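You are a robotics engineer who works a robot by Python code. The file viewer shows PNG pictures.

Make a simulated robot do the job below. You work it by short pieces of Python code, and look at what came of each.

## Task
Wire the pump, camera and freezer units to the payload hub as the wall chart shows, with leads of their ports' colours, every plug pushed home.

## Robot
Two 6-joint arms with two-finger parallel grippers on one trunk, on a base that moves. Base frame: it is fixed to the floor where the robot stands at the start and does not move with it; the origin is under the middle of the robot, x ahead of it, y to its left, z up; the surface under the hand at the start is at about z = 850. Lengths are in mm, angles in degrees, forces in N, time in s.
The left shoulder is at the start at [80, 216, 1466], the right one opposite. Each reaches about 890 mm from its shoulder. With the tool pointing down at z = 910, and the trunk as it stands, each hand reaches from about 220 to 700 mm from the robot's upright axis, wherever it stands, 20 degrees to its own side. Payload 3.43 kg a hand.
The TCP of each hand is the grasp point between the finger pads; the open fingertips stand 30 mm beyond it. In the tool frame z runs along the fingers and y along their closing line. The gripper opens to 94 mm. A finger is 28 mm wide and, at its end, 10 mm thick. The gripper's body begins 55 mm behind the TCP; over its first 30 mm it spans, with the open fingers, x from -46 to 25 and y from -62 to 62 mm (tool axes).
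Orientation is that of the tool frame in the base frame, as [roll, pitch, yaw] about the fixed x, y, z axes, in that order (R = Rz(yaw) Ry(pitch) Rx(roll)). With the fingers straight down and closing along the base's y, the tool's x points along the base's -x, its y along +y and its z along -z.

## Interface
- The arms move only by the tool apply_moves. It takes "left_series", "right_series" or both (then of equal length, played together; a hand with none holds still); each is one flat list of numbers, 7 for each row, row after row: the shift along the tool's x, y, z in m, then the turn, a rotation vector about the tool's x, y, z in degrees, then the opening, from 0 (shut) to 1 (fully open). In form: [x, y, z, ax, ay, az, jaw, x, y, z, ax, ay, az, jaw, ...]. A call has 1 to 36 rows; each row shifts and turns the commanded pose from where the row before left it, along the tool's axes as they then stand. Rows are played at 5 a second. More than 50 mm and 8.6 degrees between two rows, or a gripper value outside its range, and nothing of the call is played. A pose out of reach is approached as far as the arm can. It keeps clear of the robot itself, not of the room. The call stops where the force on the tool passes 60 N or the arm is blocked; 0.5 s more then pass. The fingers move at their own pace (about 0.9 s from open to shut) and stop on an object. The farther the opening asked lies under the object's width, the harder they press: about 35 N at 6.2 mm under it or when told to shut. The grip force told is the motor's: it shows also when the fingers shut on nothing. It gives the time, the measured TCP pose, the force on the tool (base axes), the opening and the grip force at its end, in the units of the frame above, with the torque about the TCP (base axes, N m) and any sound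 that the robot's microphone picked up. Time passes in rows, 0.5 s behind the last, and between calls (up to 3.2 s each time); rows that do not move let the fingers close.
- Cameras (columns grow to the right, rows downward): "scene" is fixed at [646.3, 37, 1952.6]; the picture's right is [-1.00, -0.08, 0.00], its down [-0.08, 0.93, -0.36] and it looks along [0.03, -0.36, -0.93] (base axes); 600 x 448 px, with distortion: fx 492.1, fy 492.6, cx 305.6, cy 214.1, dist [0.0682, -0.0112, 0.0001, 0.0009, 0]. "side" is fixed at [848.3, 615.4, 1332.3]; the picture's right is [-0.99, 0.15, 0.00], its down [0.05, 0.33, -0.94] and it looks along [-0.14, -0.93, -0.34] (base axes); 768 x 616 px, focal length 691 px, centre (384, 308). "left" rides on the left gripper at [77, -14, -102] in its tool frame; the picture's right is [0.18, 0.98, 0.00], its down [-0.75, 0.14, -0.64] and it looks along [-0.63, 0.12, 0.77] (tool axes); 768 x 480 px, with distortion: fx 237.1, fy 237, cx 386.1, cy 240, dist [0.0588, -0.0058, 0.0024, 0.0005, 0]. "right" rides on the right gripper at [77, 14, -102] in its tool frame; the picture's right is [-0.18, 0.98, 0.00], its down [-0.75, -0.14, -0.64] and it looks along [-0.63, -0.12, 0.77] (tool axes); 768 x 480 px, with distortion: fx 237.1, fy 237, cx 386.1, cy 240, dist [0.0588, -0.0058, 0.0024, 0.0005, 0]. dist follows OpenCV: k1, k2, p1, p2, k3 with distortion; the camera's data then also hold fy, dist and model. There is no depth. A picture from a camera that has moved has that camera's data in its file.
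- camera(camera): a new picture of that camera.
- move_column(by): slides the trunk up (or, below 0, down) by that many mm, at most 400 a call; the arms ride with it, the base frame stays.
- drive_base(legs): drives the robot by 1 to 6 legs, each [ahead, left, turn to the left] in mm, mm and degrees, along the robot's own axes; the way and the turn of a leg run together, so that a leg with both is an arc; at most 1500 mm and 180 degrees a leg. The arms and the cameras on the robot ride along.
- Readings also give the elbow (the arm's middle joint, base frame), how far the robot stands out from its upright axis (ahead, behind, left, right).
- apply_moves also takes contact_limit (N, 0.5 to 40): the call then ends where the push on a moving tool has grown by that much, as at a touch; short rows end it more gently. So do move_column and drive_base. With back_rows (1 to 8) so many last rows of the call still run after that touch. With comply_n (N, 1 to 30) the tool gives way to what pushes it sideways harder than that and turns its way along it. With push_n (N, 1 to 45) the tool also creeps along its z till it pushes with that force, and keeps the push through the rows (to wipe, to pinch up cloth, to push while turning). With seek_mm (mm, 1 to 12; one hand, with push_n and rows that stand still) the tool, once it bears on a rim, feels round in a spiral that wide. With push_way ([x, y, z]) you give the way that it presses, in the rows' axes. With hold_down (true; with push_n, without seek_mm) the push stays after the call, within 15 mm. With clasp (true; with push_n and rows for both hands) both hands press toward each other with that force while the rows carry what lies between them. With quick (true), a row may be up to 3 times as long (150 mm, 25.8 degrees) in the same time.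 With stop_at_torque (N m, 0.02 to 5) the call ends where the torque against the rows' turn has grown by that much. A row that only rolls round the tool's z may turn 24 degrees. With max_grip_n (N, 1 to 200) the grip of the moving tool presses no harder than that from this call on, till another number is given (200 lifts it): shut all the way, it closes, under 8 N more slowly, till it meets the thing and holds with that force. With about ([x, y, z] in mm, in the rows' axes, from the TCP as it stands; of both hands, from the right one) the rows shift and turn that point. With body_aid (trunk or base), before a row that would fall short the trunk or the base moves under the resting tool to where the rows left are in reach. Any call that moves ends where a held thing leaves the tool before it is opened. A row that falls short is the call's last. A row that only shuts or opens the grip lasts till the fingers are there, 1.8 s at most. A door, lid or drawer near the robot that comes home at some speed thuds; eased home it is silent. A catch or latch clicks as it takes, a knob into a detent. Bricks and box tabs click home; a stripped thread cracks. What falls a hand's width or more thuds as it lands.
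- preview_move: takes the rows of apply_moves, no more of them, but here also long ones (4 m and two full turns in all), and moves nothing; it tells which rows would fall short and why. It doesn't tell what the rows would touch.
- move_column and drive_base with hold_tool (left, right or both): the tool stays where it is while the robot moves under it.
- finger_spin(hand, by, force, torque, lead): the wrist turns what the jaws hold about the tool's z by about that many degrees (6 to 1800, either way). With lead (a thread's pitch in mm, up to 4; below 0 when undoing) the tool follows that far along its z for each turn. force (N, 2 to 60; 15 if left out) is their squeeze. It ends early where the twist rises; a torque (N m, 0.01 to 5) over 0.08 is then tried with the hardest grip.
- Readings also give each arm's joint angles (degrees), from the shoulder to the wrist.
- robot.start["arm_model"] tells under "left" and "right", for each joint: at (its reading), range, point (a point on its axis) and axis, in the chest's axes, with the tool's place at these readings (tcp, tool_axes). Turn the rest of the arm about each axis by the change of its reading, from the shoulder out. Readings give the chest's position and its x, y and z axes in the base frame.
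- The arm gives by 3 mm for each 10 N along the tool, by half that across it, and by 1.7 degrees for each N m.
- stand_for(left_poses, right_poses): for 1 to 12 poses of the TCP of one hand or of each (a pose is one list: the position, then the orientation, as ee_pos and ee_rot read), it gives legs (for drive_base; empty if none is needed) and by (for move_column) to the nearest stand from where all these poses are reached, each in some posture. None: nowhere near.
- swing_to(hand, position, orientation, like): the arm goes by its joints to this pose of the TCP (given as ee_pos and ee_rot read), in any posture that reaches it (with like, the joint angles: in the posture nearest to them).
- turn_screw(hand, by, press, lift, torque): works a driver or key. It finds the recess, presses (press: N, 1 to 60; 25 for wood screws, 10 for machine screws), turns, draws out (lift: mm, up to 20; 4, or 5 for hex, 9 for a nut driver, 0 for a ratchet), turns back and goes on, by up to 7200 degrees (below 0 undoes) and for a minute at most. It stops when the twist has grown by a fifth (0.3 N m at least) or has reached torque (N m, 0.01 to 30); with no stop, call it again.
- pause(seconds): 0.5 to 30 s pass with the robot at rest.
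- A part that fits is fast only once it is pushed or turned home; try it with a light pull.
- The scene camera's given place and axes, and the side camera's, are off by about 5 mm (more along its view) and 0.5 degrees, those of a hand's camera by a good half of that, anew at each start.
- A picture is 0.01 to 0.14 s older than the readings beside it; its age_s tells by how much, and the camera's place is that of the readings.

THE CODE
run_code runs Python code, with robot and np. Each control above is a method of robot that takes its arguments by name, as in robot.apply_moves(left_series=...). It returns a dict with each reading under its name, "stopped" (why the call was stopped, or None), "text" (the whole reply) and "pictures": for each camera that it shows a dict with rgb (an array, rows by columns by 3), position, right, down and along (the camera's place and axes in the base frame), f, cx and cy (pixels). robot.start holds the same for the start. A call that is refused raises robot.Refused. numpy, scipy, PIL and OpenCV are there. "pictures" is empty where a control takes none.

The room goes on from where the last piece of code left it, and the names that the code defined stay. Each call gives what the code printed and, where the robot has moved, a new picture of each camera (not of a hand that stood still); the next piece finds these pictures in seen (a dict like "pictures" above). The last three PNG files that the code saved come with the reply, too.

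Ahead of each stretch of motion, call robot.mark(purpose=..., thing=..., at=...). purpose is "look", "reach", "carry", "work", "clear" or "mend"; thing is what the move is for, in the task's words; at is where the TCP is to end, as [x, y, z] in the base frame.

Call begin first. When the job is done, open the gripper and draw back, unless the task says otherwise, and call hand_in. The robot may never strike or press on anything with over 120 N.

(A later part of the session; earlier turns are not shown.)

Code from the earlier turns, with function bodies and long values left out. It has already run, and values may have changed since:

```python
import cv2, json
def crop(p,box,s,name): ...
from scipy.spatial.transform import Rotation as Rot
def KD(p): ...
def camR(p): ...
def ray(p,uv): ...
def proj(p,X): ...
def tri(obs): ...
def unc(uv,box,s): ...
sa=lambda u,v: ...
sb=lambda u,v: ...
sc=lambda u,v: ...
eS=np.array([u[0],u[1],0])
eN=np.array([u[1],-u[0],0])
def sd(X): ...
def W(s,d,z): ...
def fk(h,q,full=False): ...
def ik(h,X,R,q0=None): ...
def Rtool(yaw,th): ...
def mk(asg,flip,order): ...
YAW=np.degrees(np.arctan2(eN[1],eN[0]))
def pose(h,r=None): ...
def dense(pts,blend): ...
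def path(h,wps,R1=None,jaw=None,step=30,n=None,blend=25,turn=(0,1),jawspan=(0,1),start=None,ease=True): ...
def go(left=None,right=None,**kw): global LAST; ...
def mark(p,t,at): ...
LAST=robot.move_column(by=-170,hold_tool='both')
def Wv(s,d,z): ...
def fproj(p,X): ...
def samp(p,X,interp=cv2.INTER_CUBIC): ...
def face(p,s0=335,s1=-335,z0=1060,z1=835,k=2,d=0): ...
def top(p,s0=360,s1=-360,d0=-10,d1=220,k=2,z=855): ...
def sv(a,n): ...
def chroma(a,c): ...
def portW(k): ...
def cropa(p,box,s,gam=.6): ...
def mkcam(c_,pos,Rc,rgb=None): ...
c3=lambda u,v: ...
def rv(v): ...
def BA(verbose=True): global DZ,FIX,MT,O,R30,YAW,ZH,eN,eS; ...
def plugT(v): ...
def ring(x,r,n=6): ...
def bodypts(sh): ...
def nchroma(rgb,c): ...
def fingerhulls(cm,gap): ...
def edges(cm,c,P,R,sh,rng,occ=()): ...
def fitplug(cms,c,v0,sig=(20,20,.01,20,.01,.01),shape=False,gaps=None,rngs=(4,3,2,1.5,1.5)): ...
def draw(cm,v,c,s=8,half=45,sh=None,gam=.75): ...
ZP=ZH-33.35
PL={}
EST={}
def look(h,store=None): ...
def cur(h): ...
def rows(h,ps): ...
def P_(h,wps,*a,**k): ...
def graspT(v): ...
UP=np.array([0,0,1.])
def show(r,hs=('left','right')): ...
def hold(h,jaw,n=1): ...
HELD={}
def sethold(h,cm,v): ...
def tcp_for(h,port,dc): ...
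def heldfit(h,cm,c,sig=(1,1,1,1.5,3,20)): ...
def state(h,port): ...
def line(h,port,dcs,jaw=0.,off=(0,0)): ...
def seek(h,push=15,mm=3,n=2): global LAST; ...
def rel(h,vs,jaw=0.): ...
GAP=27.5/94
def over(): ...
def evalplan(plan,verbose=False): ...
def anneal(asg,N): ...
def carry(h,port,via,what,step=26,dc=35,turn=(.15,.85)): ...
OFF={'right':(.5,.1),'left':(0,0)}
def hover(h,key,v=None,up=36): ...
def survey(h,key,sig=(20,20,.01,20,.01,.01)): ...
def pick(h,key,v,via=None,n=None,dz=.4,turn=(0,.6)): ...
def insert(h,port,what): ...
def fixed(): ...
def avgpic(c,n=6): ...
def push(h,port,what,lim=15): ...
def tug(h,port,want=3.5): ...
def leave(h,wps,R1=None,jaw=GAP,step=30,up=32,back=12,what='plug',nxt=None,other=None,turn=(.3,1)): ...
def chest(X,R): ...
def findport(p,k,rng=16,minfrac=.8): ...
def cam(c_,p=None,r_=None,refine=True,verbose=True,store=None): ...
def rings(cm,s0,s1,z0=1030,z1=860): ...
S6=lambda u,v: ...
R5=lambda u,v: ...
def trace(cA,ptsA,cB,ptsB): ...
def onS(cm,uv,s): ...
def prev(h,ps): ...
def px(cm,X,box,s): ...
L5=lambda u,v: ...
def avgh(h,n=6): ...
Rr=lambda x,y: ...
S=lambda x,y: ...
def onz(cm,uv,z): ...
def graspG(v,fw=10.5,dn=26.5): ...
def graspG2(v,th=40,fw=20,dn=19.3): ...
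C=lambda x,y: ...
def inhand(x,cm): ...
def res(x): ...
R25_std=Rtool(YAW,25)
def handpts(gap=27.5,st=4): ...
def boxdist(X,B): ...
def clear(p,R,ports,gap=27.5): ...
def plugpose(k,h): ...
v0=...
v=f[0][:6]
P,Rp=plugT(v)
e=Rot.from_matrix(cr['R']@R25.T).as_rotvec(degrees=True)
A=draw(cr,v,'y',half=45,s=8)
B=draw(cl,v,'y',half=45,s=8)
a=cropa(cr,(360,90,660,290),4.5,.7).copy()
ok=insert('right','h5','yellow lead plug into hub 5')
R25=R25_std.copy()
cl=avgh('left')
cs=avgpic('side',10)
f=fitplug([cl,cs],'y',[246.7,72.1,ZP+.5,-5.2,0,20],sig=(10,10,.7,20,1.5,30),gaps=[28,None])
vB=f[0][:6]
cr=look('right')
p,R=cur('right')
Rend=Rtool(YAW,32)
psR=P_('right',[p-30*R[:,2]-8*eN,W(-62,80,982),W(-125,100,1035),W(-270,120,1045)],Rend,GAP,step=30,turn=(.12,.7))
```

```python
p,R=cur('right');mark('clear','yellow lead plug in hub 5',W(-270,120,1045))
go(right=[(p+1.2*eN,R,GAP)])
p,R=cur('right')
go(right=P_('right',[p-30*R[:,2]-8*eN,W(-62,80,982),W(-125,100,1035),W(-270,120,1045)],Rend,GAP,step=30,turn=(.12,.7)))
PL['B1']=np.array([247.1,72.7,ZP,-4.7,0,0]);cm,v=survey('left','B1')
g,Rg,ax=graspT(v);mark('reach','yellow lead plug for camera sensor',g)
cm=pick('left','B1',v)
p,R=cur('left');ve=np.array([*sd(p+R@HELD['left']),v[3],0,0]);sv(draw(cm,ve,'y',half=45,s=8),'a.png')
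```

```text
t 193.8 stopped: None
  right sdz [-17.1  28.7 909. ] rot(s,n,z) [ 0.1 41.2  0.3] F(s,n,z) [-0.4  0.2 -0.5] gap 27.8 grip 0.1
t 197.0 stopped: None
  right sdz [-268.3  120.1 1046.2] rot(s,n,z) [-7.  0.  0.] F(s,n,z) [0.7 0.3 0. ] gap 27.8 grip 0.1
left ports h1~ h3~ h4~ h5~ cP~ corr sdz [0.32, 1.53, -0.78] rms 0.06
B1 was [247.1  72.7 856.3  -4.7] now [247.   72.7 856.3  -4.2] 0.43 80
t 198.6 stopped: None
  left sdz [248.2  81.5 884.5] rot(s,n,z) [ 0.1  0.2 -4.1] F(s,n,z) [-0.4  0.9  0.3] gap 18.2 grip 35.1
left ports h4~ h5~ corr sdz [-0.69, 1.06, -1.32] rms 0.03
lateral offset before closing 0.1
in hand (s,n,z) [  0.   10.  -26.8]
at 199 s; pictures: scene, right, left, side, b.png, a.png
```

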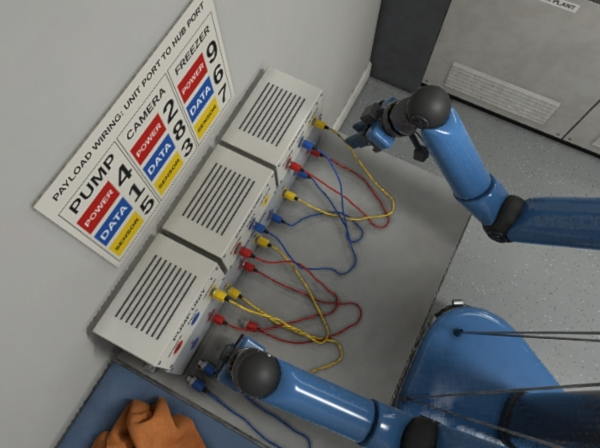

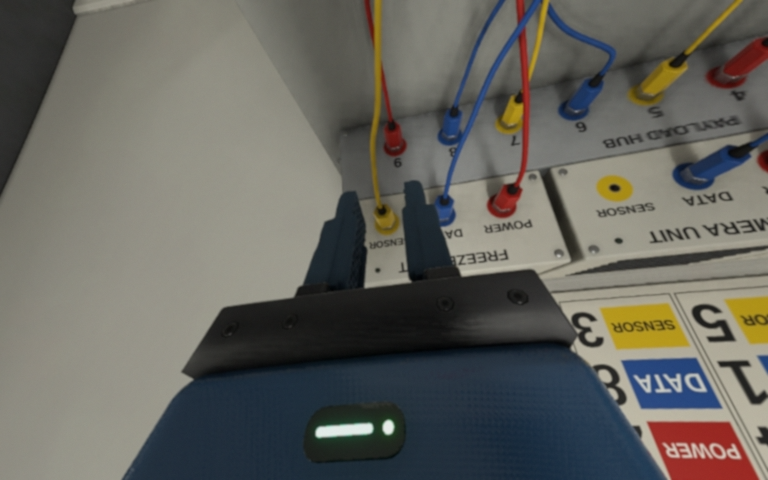

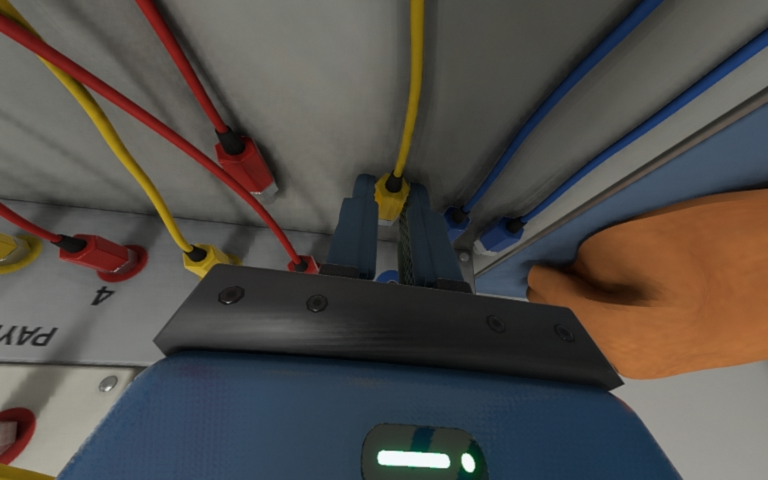

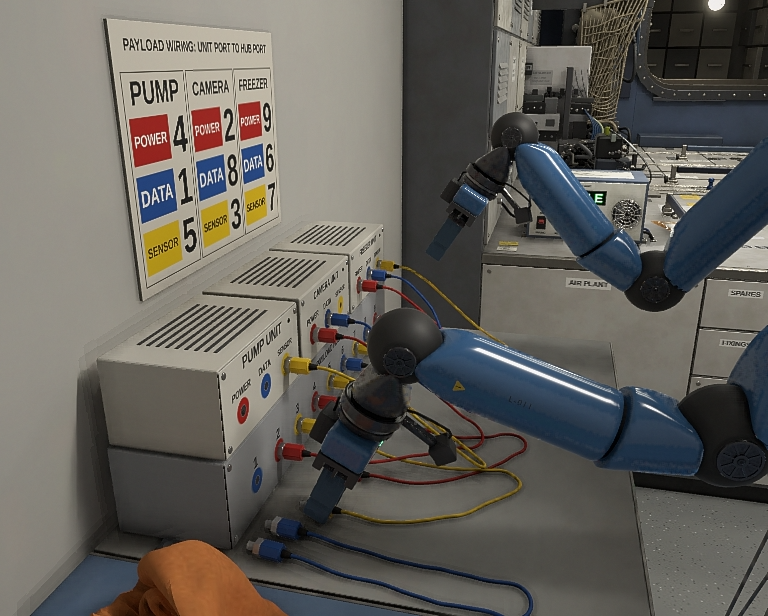

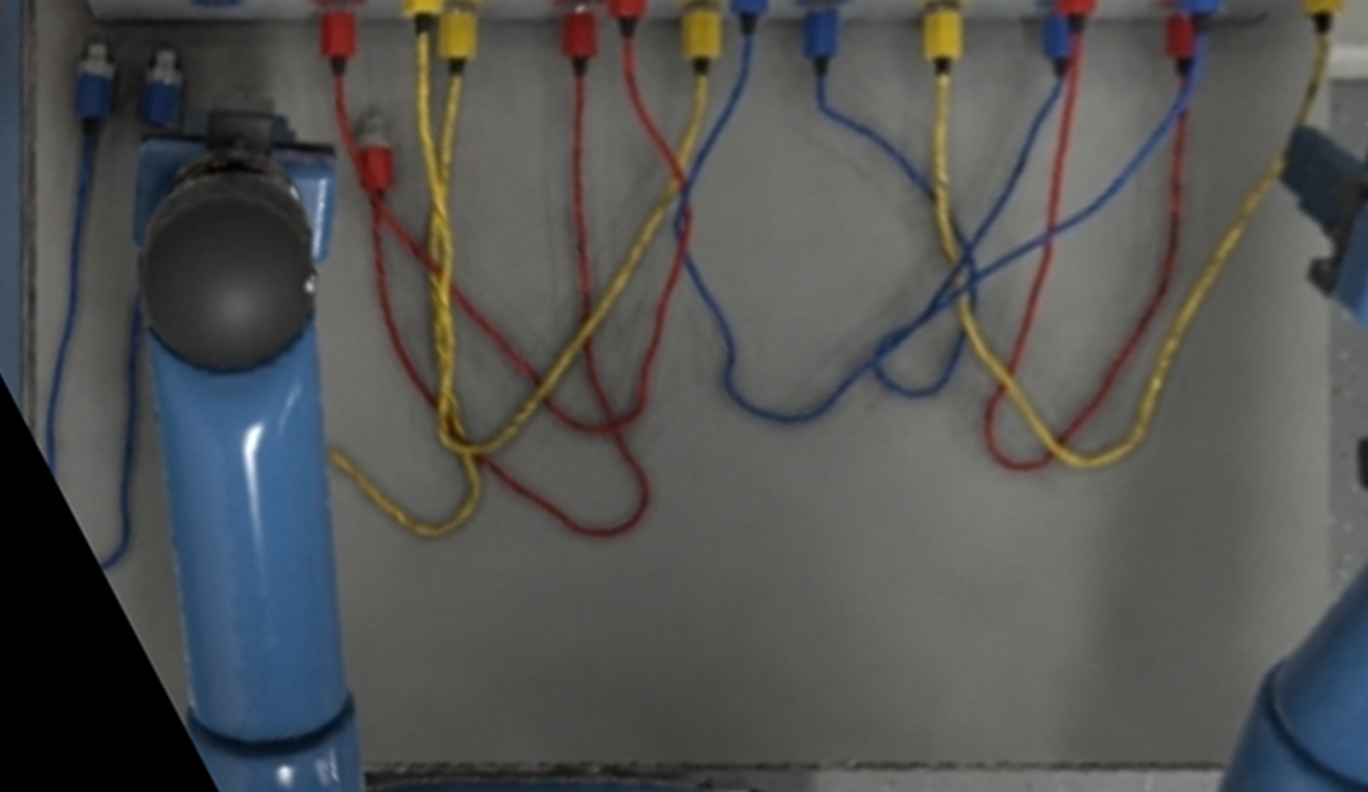

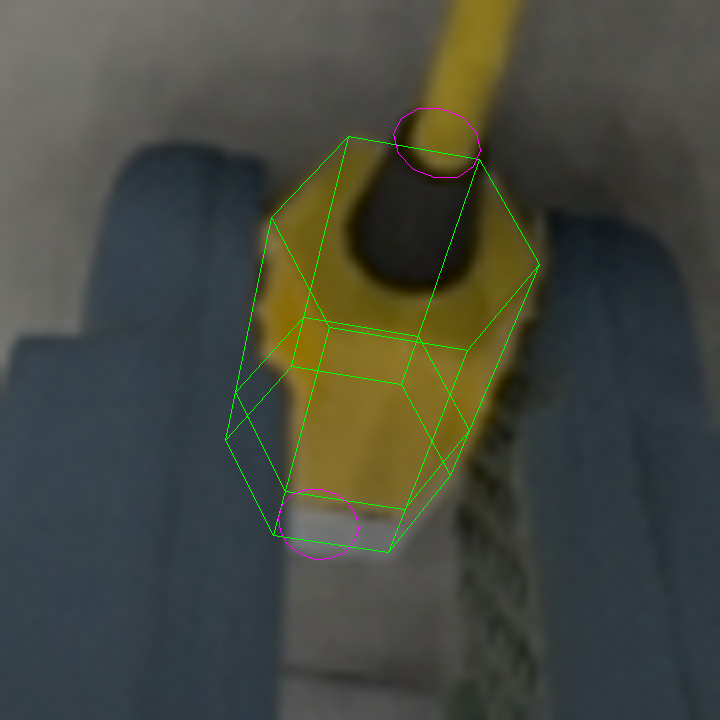

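```python
via=[W(245,105,930),W(215,130,1005),W(150,135,1022),W(20,130,1024),W(-56,90,1018)]
tg=tcp_for('left','cS',35);ps=P_('left',via+[tg],R25,step=30,turn=(.15,.85))
t=robot.preview_move(left_series=rows('left',ps))['text'];print(len(ps),t)
if 'every row' in t:
    cm,v0,v=carry('left','cS',via,'yellow lead plug to camera sensor port',step=30)
    cs=avgpic('side',8);sv(cropa(cs,(220,270,560,530),4,.7),'b.png');sv(over(),'c.png')
```

```text
20 every row is in reach
t 203.2 stopped: None
  left sdz [ -60.2   44.6 1016.7] rot(s,n,z) [-0.  -0.3  0.3] F(s,n,z) [ 0.8 -0.1 -0.5] gap 18.2 grip 35.3
left ports h1 h2~ h3~ h4~ h5~ h6~ h7~ h8~ h9~ pD~ pS~ cP~ fP~ fD~ corr sdz [-0.35, 0.94, 0.38] rms 0.06
expected [-60.7  35.7 990.2   0.2  -0.1   0. ] fit [-61.   35.7 990.6  -3.9   3.9  -2.4] 0.23 33
port [-60.    0.  987.7]
at 203 s; pictures: scene, left, side, a.png, b.png, c.png
```

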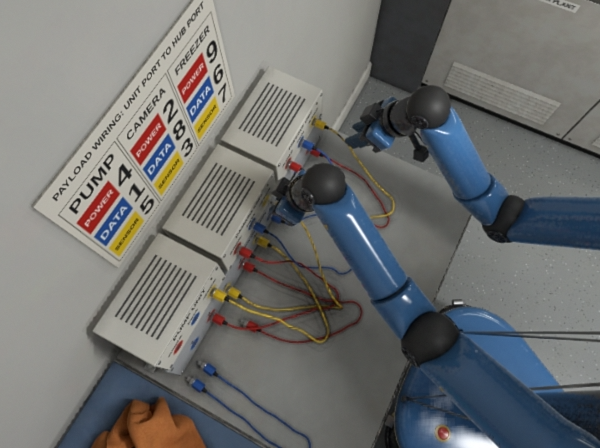

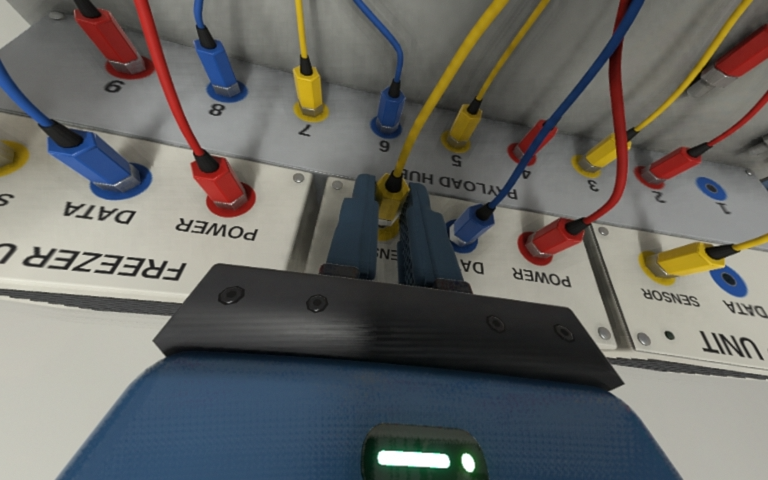

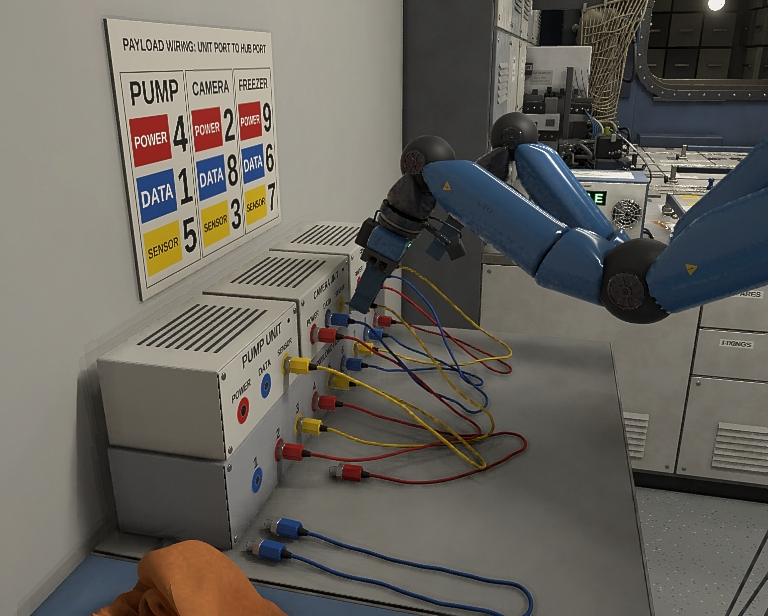

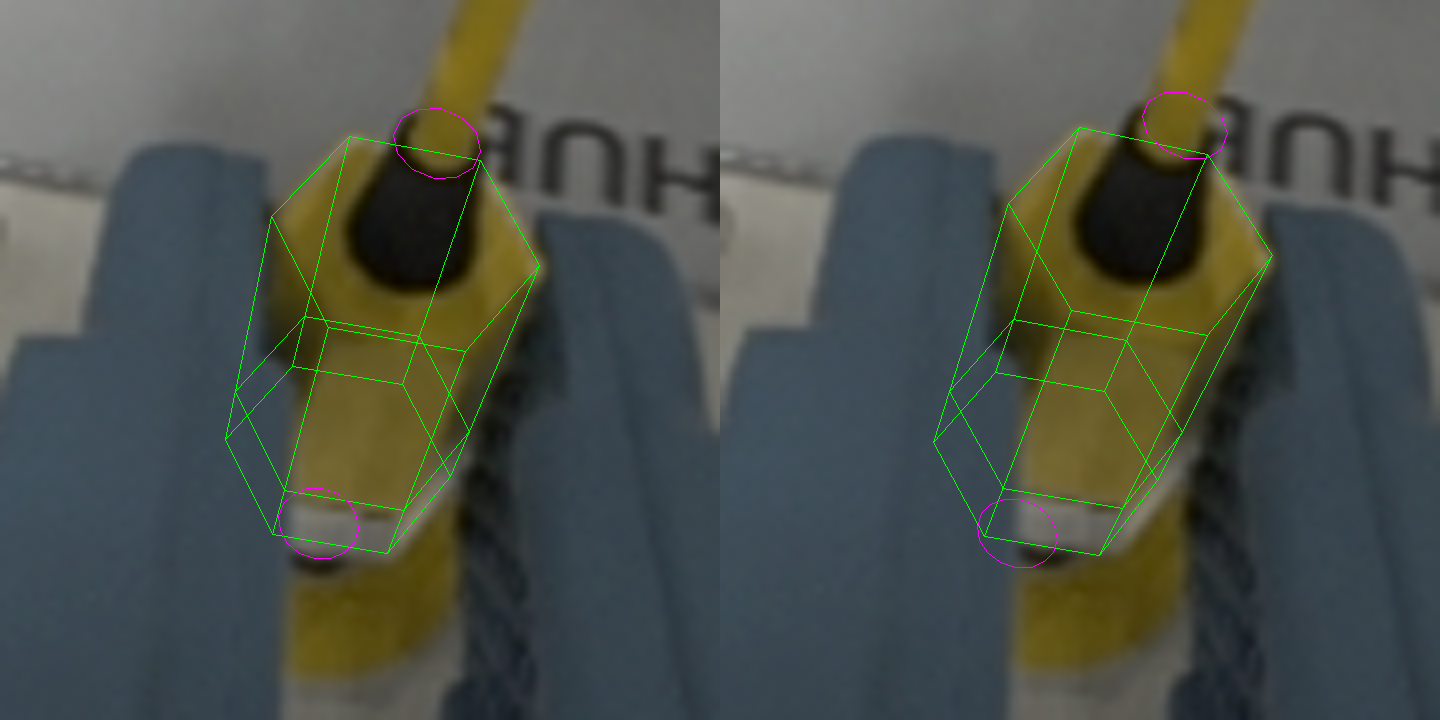

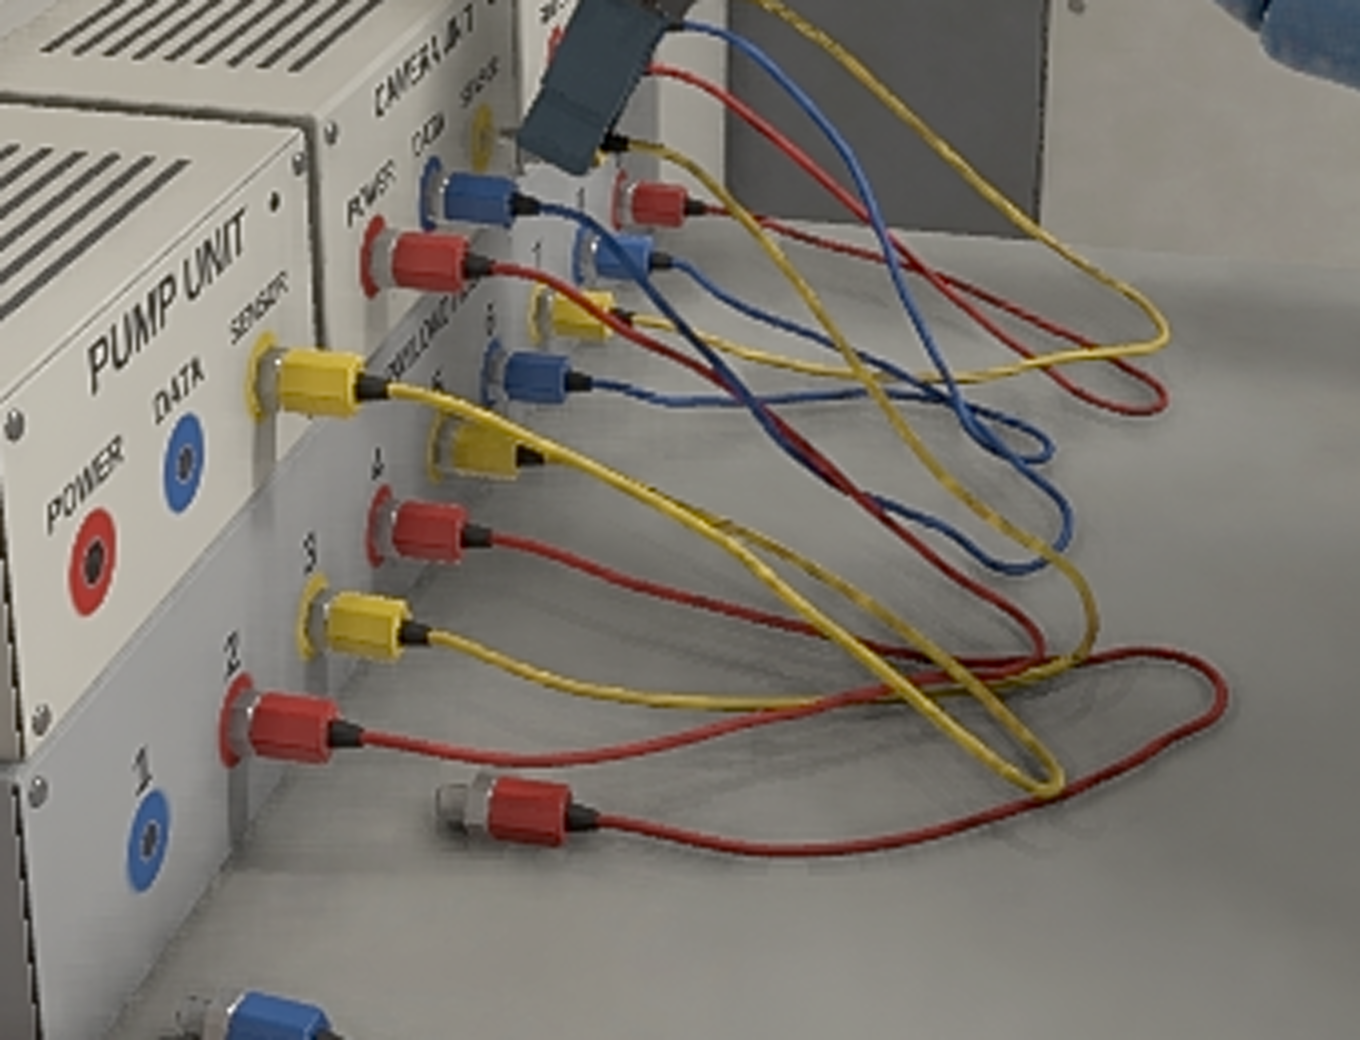

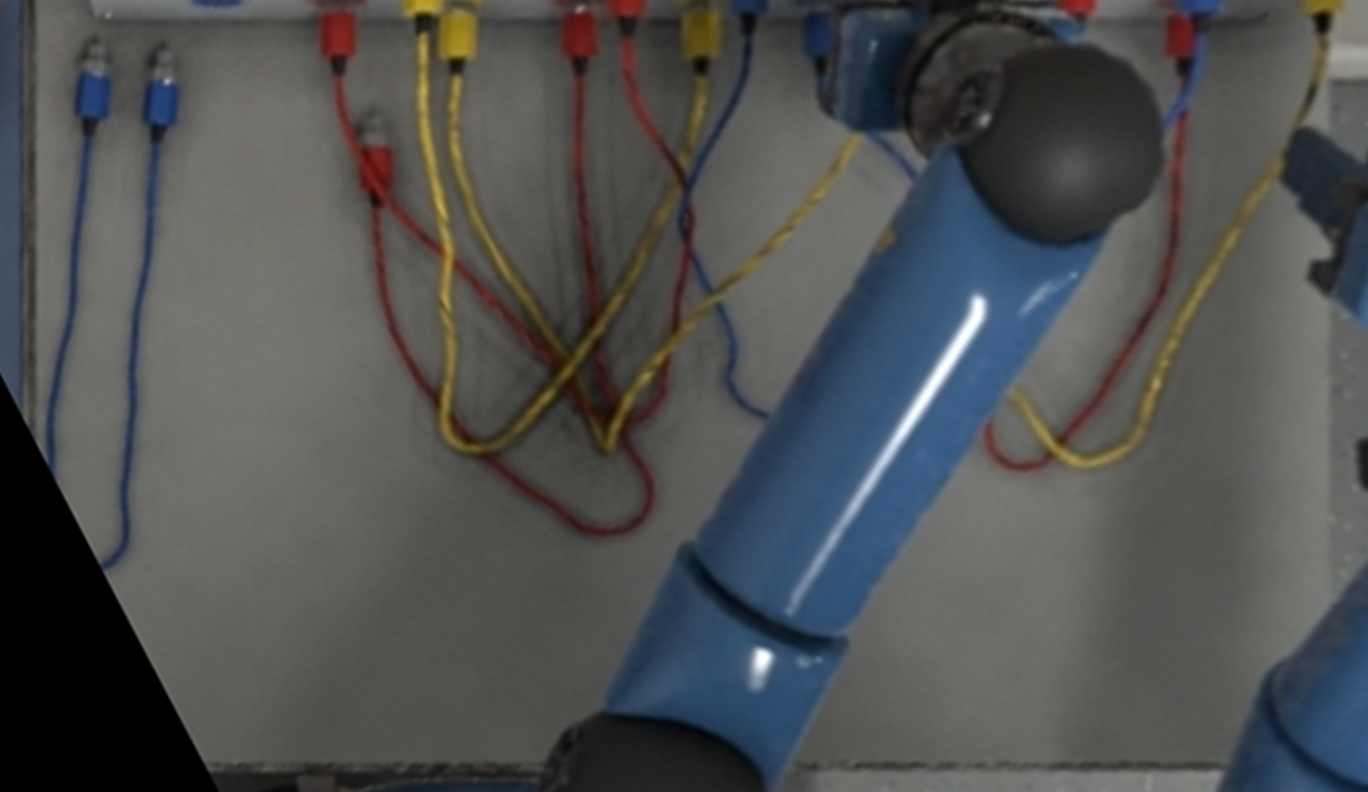

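```python
ok=insert('left','cS','yellow lead plug into camera sensor port');print(ok)
```

```text
t 205.4 stopped: stopped in row 9 (left hand): the force on the tool changed by as much as was asked; the commanded pose now lies on the row's line, as far along as the tool got
  left sdz [ -58.9   26.  1015.1] rot(s,n,z) [ 0.4  0.  -0.4] F(s,n,z) [-1.3 -5.1  1.2] gap 18.2 grip 34.9
   ['heard: snap', "stopped in row 9 (left hand): the force on the tool changed by as much as was asked; the commanded pose now lies on the row's line, as far along as the tool got"]
left ports h1 h2~ h3~ h4~ h5~ h6~ h7~ h8~ h9~ pS~ cP~ cD~ fP~ fD~ corr sdz [-0.85, 2.7, -0.22] rms 0.05
plug centre rel. port (s,d,z) [ 0.3 19.   0.3]
t 206.3 stopped: None
  left sdz [ -58.8   26.4 1014.6] rot(s,n,z) [-0.4  0.1 -0.3] F(s,n,z) [-2.3  4.3  2.9] gap 18.2 grip 35.1
left ports h1 h2~ h3~ h4~ h5~ h6~ h7~ h8~ h9~ pS~ cP~ cD~ fP~ fD~ corr sdz [-0.83, 2.63, -0.31] rms 0.06
plug centre rel. port (s,d,z) [ 0.3 18.9 -0.2]
pull 4.3 N, moved 0.4 mm HOLDS
True
at 206 s; pictures: scene, left, side, a.png
```

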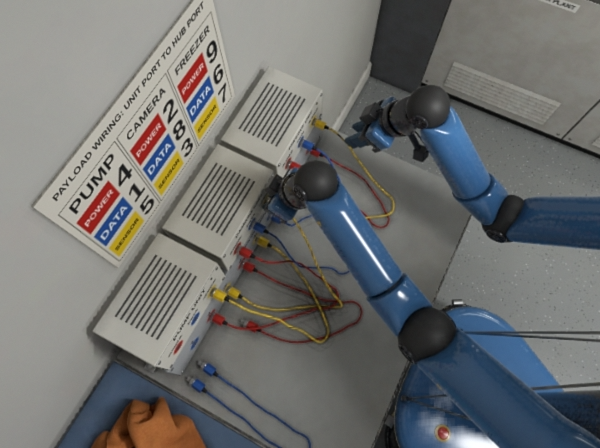

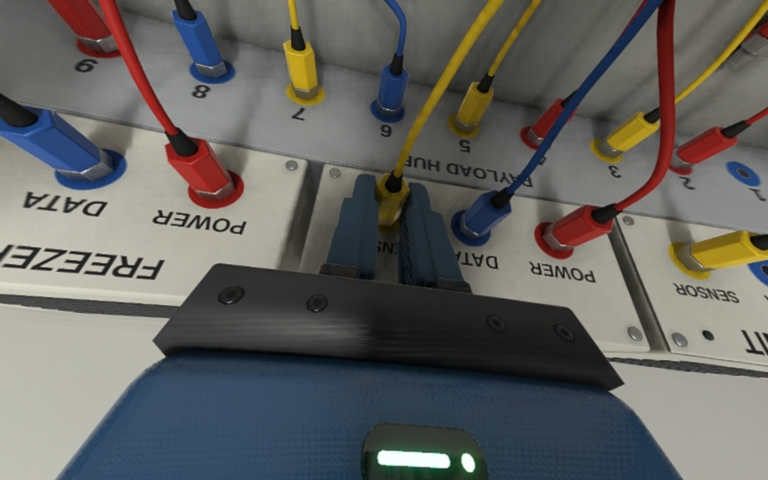

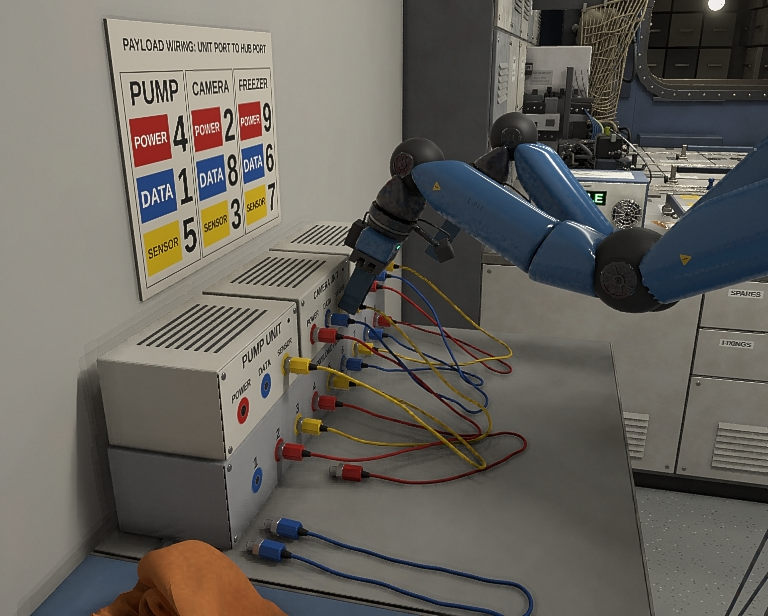

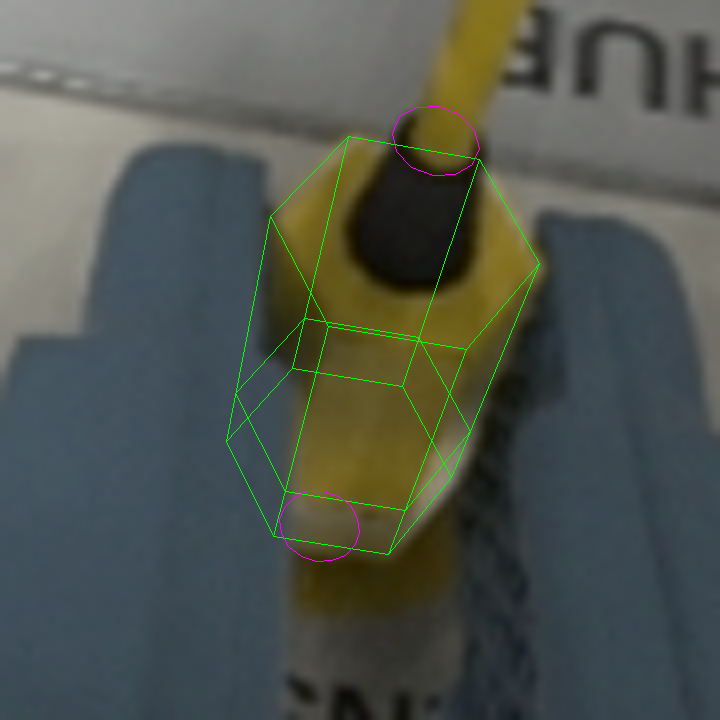

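```python
print(PL['A1'],PL['A2'],PL['C1'])
hp,Rg=hover('left','A2');p,R=cur('left')
wps=[W(0,75,1045),W(220,90,1040),W(288,80,985),hp]
ps=P_('left',[p+32*UP-12*eN]+wps,Rg,GAP,step=36,turn=(.3,1))
t=robot.preview_move(left_series=rows('left',ps))['text'];print(len(ps),t)
if 'every row' in t:
    leave('left',wps,Rg,what='yellow lead plug in camera sensor port',nxt='blue lead plug for hub 1',step=36)
    cm,v=survey('left','A2')
```

```text
[328.4  45.2 856.3  -4.9  -0.    0. ] [291.2  49.2 856.3  -6.3  -0.    0. ] [171.6  85.3 856.3   0.2  -0.   -0. ]
17 every row is in reach
t 207.4 stopped: None
  left sdz [ -58.1   29.3 1012.7] rot(s,n,z) [-0.3  0.4 -0.2] F(s,n,z) [0.5 0.1 0.1] gap 27.1 grip 0.0
t 211.3 stopped: None
  left sdz [291.3  66.5 916.6] rot(s,n,z) [ 0.2 -0.4 -6.2] F(s,n,z) [-1.2 -0.  -0.3] gap 27.1 grip 0.1
left ports h2~ h3~ h4~ corr sdz [0.22, 0.69, -1.37] rms 0.04
A2 was [291.2  49.2 856.3  -6.3] now [291.   49.2 856.3  -7.1] 0.4 79
at 211 s; pictures: scene, left, side, a.png, b.png
```

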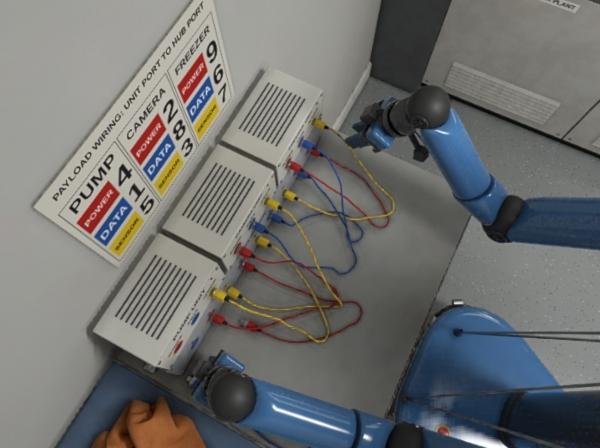

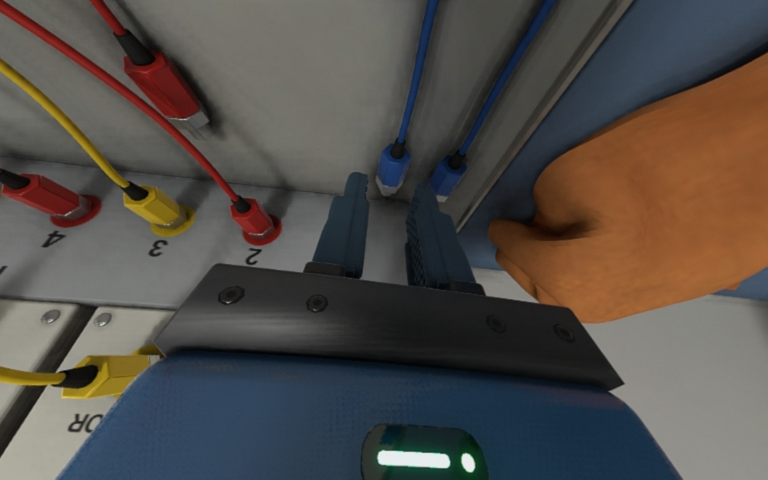

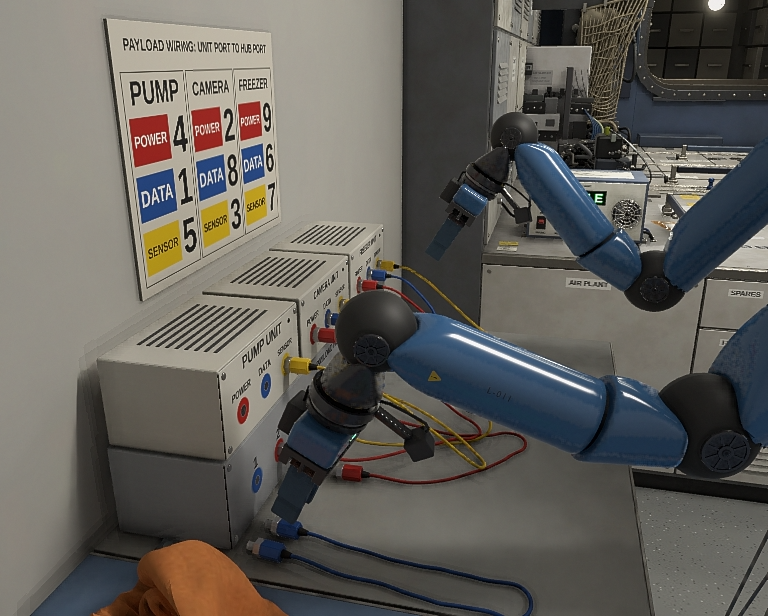

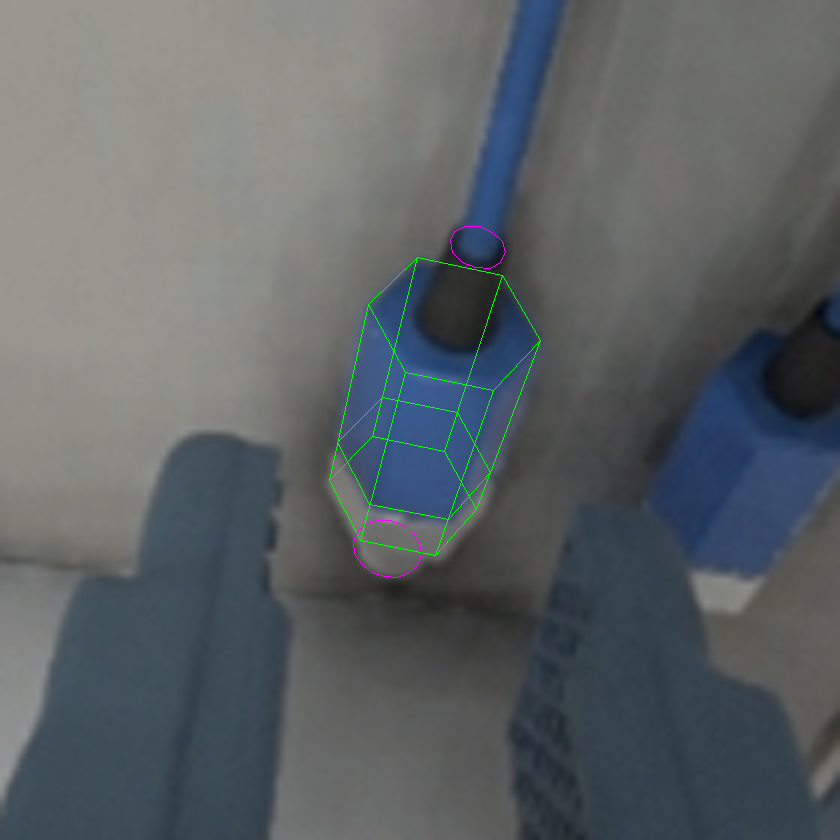

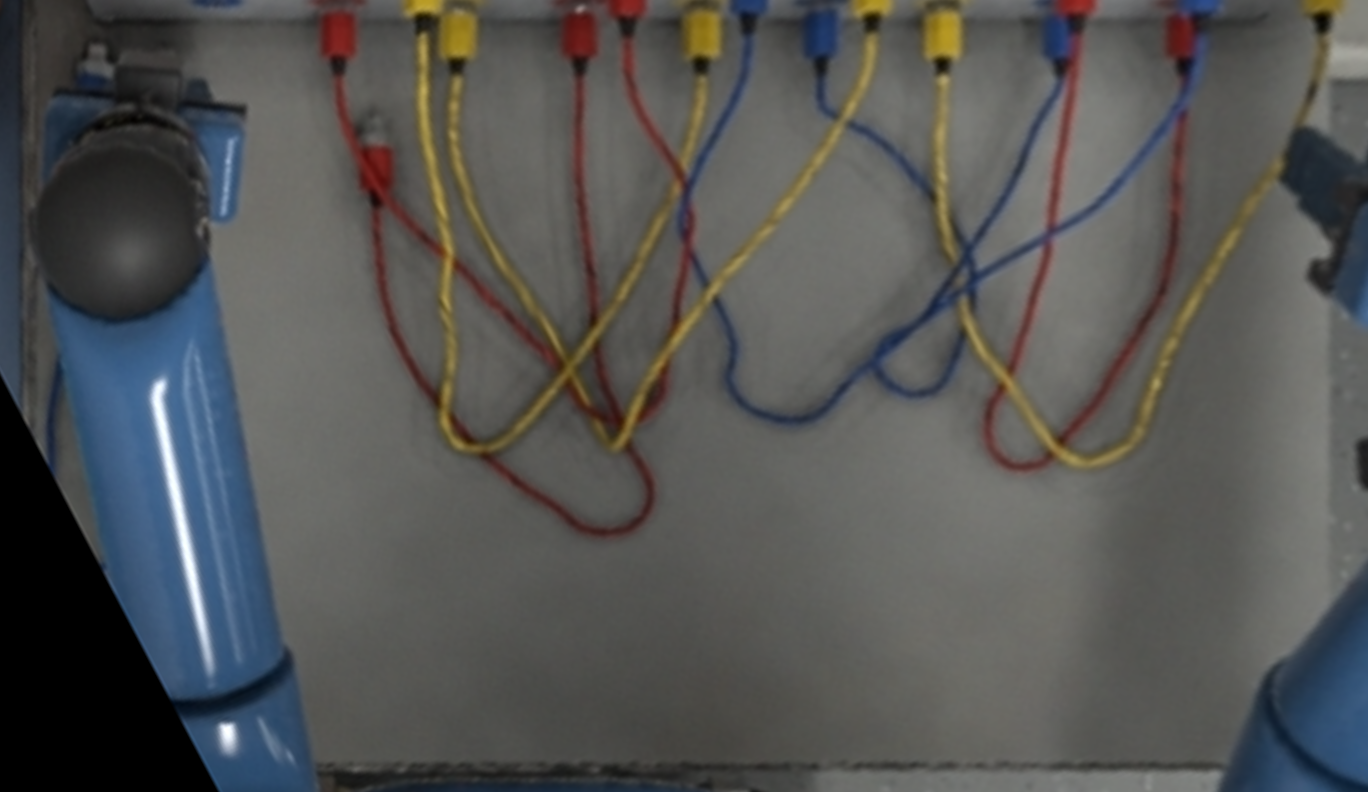

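```python
cmA2=cm;v[3]=-6.7
cm=pick('left','A2',v)
assert 15<LAST['left_finger_gap']<19.5
cm,v0,v=carry('left','h1',[W(288,64,902),W(266,58,916)],'blue lead plug to hub 1',step=18)
```

```text
t 212.9 stopped: None
  left sdz [292.4  58.  883.7] rot(s,n,z) [-0.1 -0.1 -6.7] F(s,n,z) [ 0.3 -0.5 -0.2] gap 17.9 grip 34.9
left ports h3~ h4~ corr sdz [0.22, 0.87, -0.23] rms 0.08
lateral offset before closing -0.5
in hand (s,n,z) [  0.    9.7 -27.2]
t 214.5 stopped: None
  left sdz [260.2  43.1 917.2] rot(s,n,z) [ 0.1  0.3 -0.2] F(s,n,z) [-0.1 -0.3 -0.6] gap 17.9 grip 34.9
left ports h2~ h3~ h4~ corr sdz [-0.74, 0.66, 0.88] rms 0.06
expected [259.5  34.1 890.9  -0.2  -0.1   0. ] fit [259.3  34.  890.9  -3.4   1.9  -3.1] 0.45 34
port [260.   -0.  889.7]
at 215 s; pictures: scene, left, side, a.png
```

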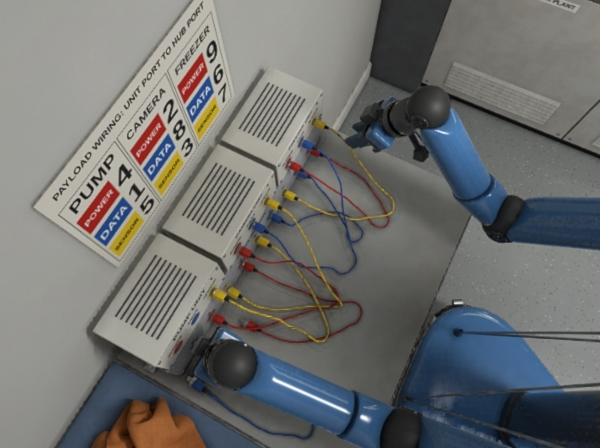

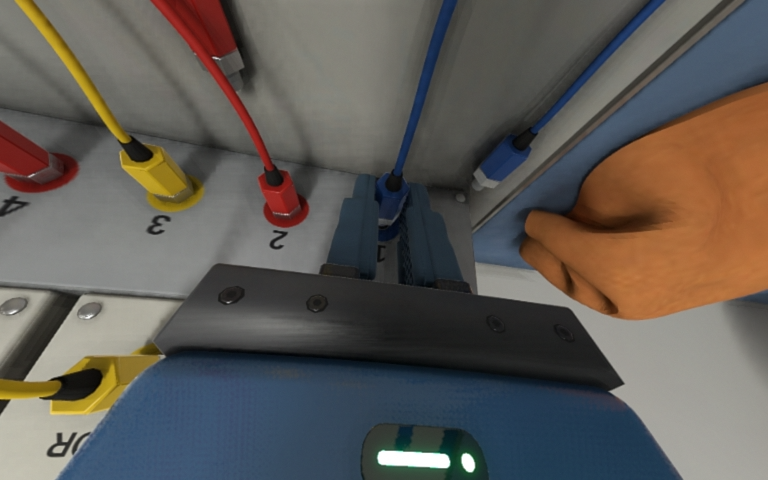

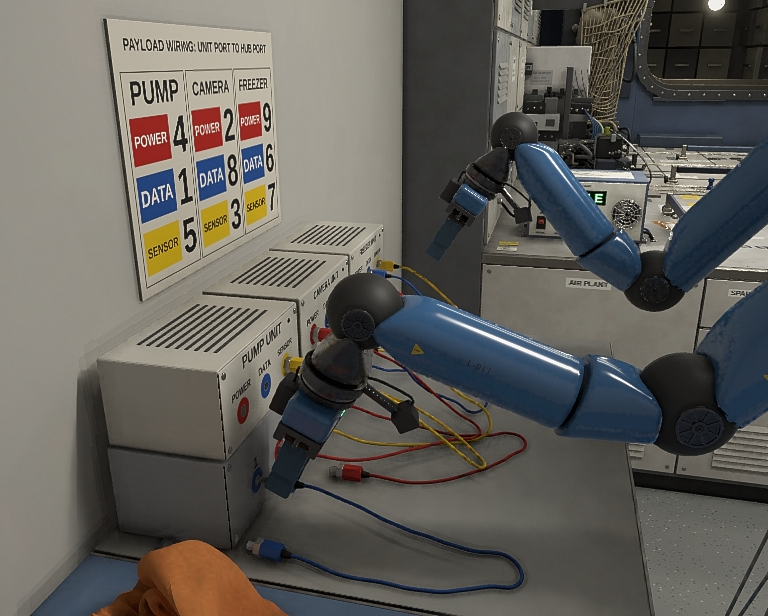

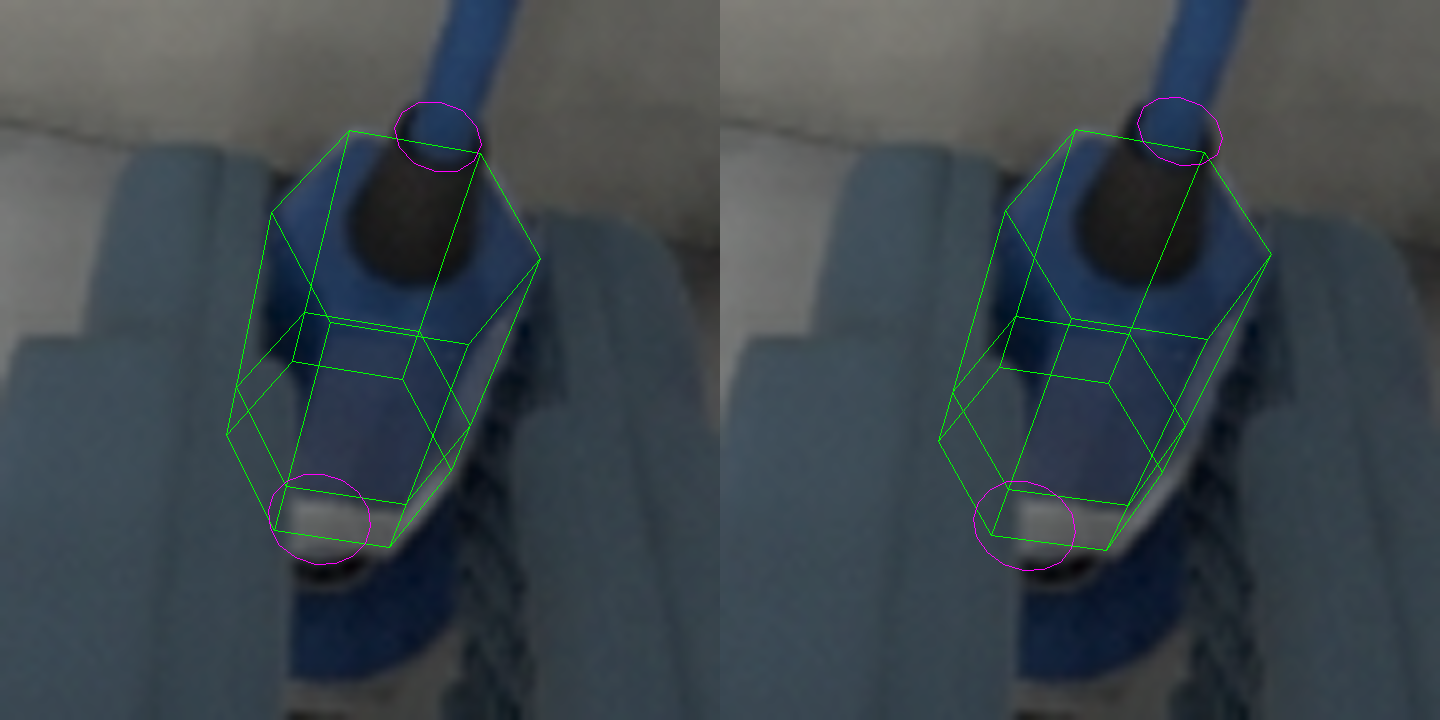

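```python
cl=avgh('left',10);EST['left']=(LAST['time'],cl['tcp'],cl['R']);cs=avgpic('side',12)
HELD['left']=R25.T@(9.9*eN-26.9*UP)
def ringov(cm,box,s,ks,rs=(14.05,)):
    a=cropa(cm,box,s,.55).copy();th=np.linspace(0,2*np.pi,60)
    for k in ks:
        for r_ in rs:
            X=portW(k)+r_*(np.cos(th)[:,None]*eS+np.sin(th)[:,None]*UP)
            cv2.polylines(a,[((fproj(cm,X)-box[:2]+.5)*s-.5).round().astype(np.int32)],True,(0,255,0),1)
    return a
v0=[*sd(cl['tcp']+cl['R']@HELD['left']),0,0,0];print(v0)
sv(ringov(cl,(250,170,430,260),8,['h1','h2'],(14.05,5)),'a.png');sv(np.hstack([draw(cs,v0,'b',half=30,s=12),ringov(cs,(230,450,290,510),12,['h1'])]),'b.png')
```

```text
left ports h2~ h3~ h4~ corr sdz [-0.75, 0.66, 0.87] rms 0.06
[np.float64(259.51907177906645), np.float64(33.8776944795181), np.float64(891.1521667227454), 0, 0, 0]
at 215 s; pictures: a.png, b.png
```

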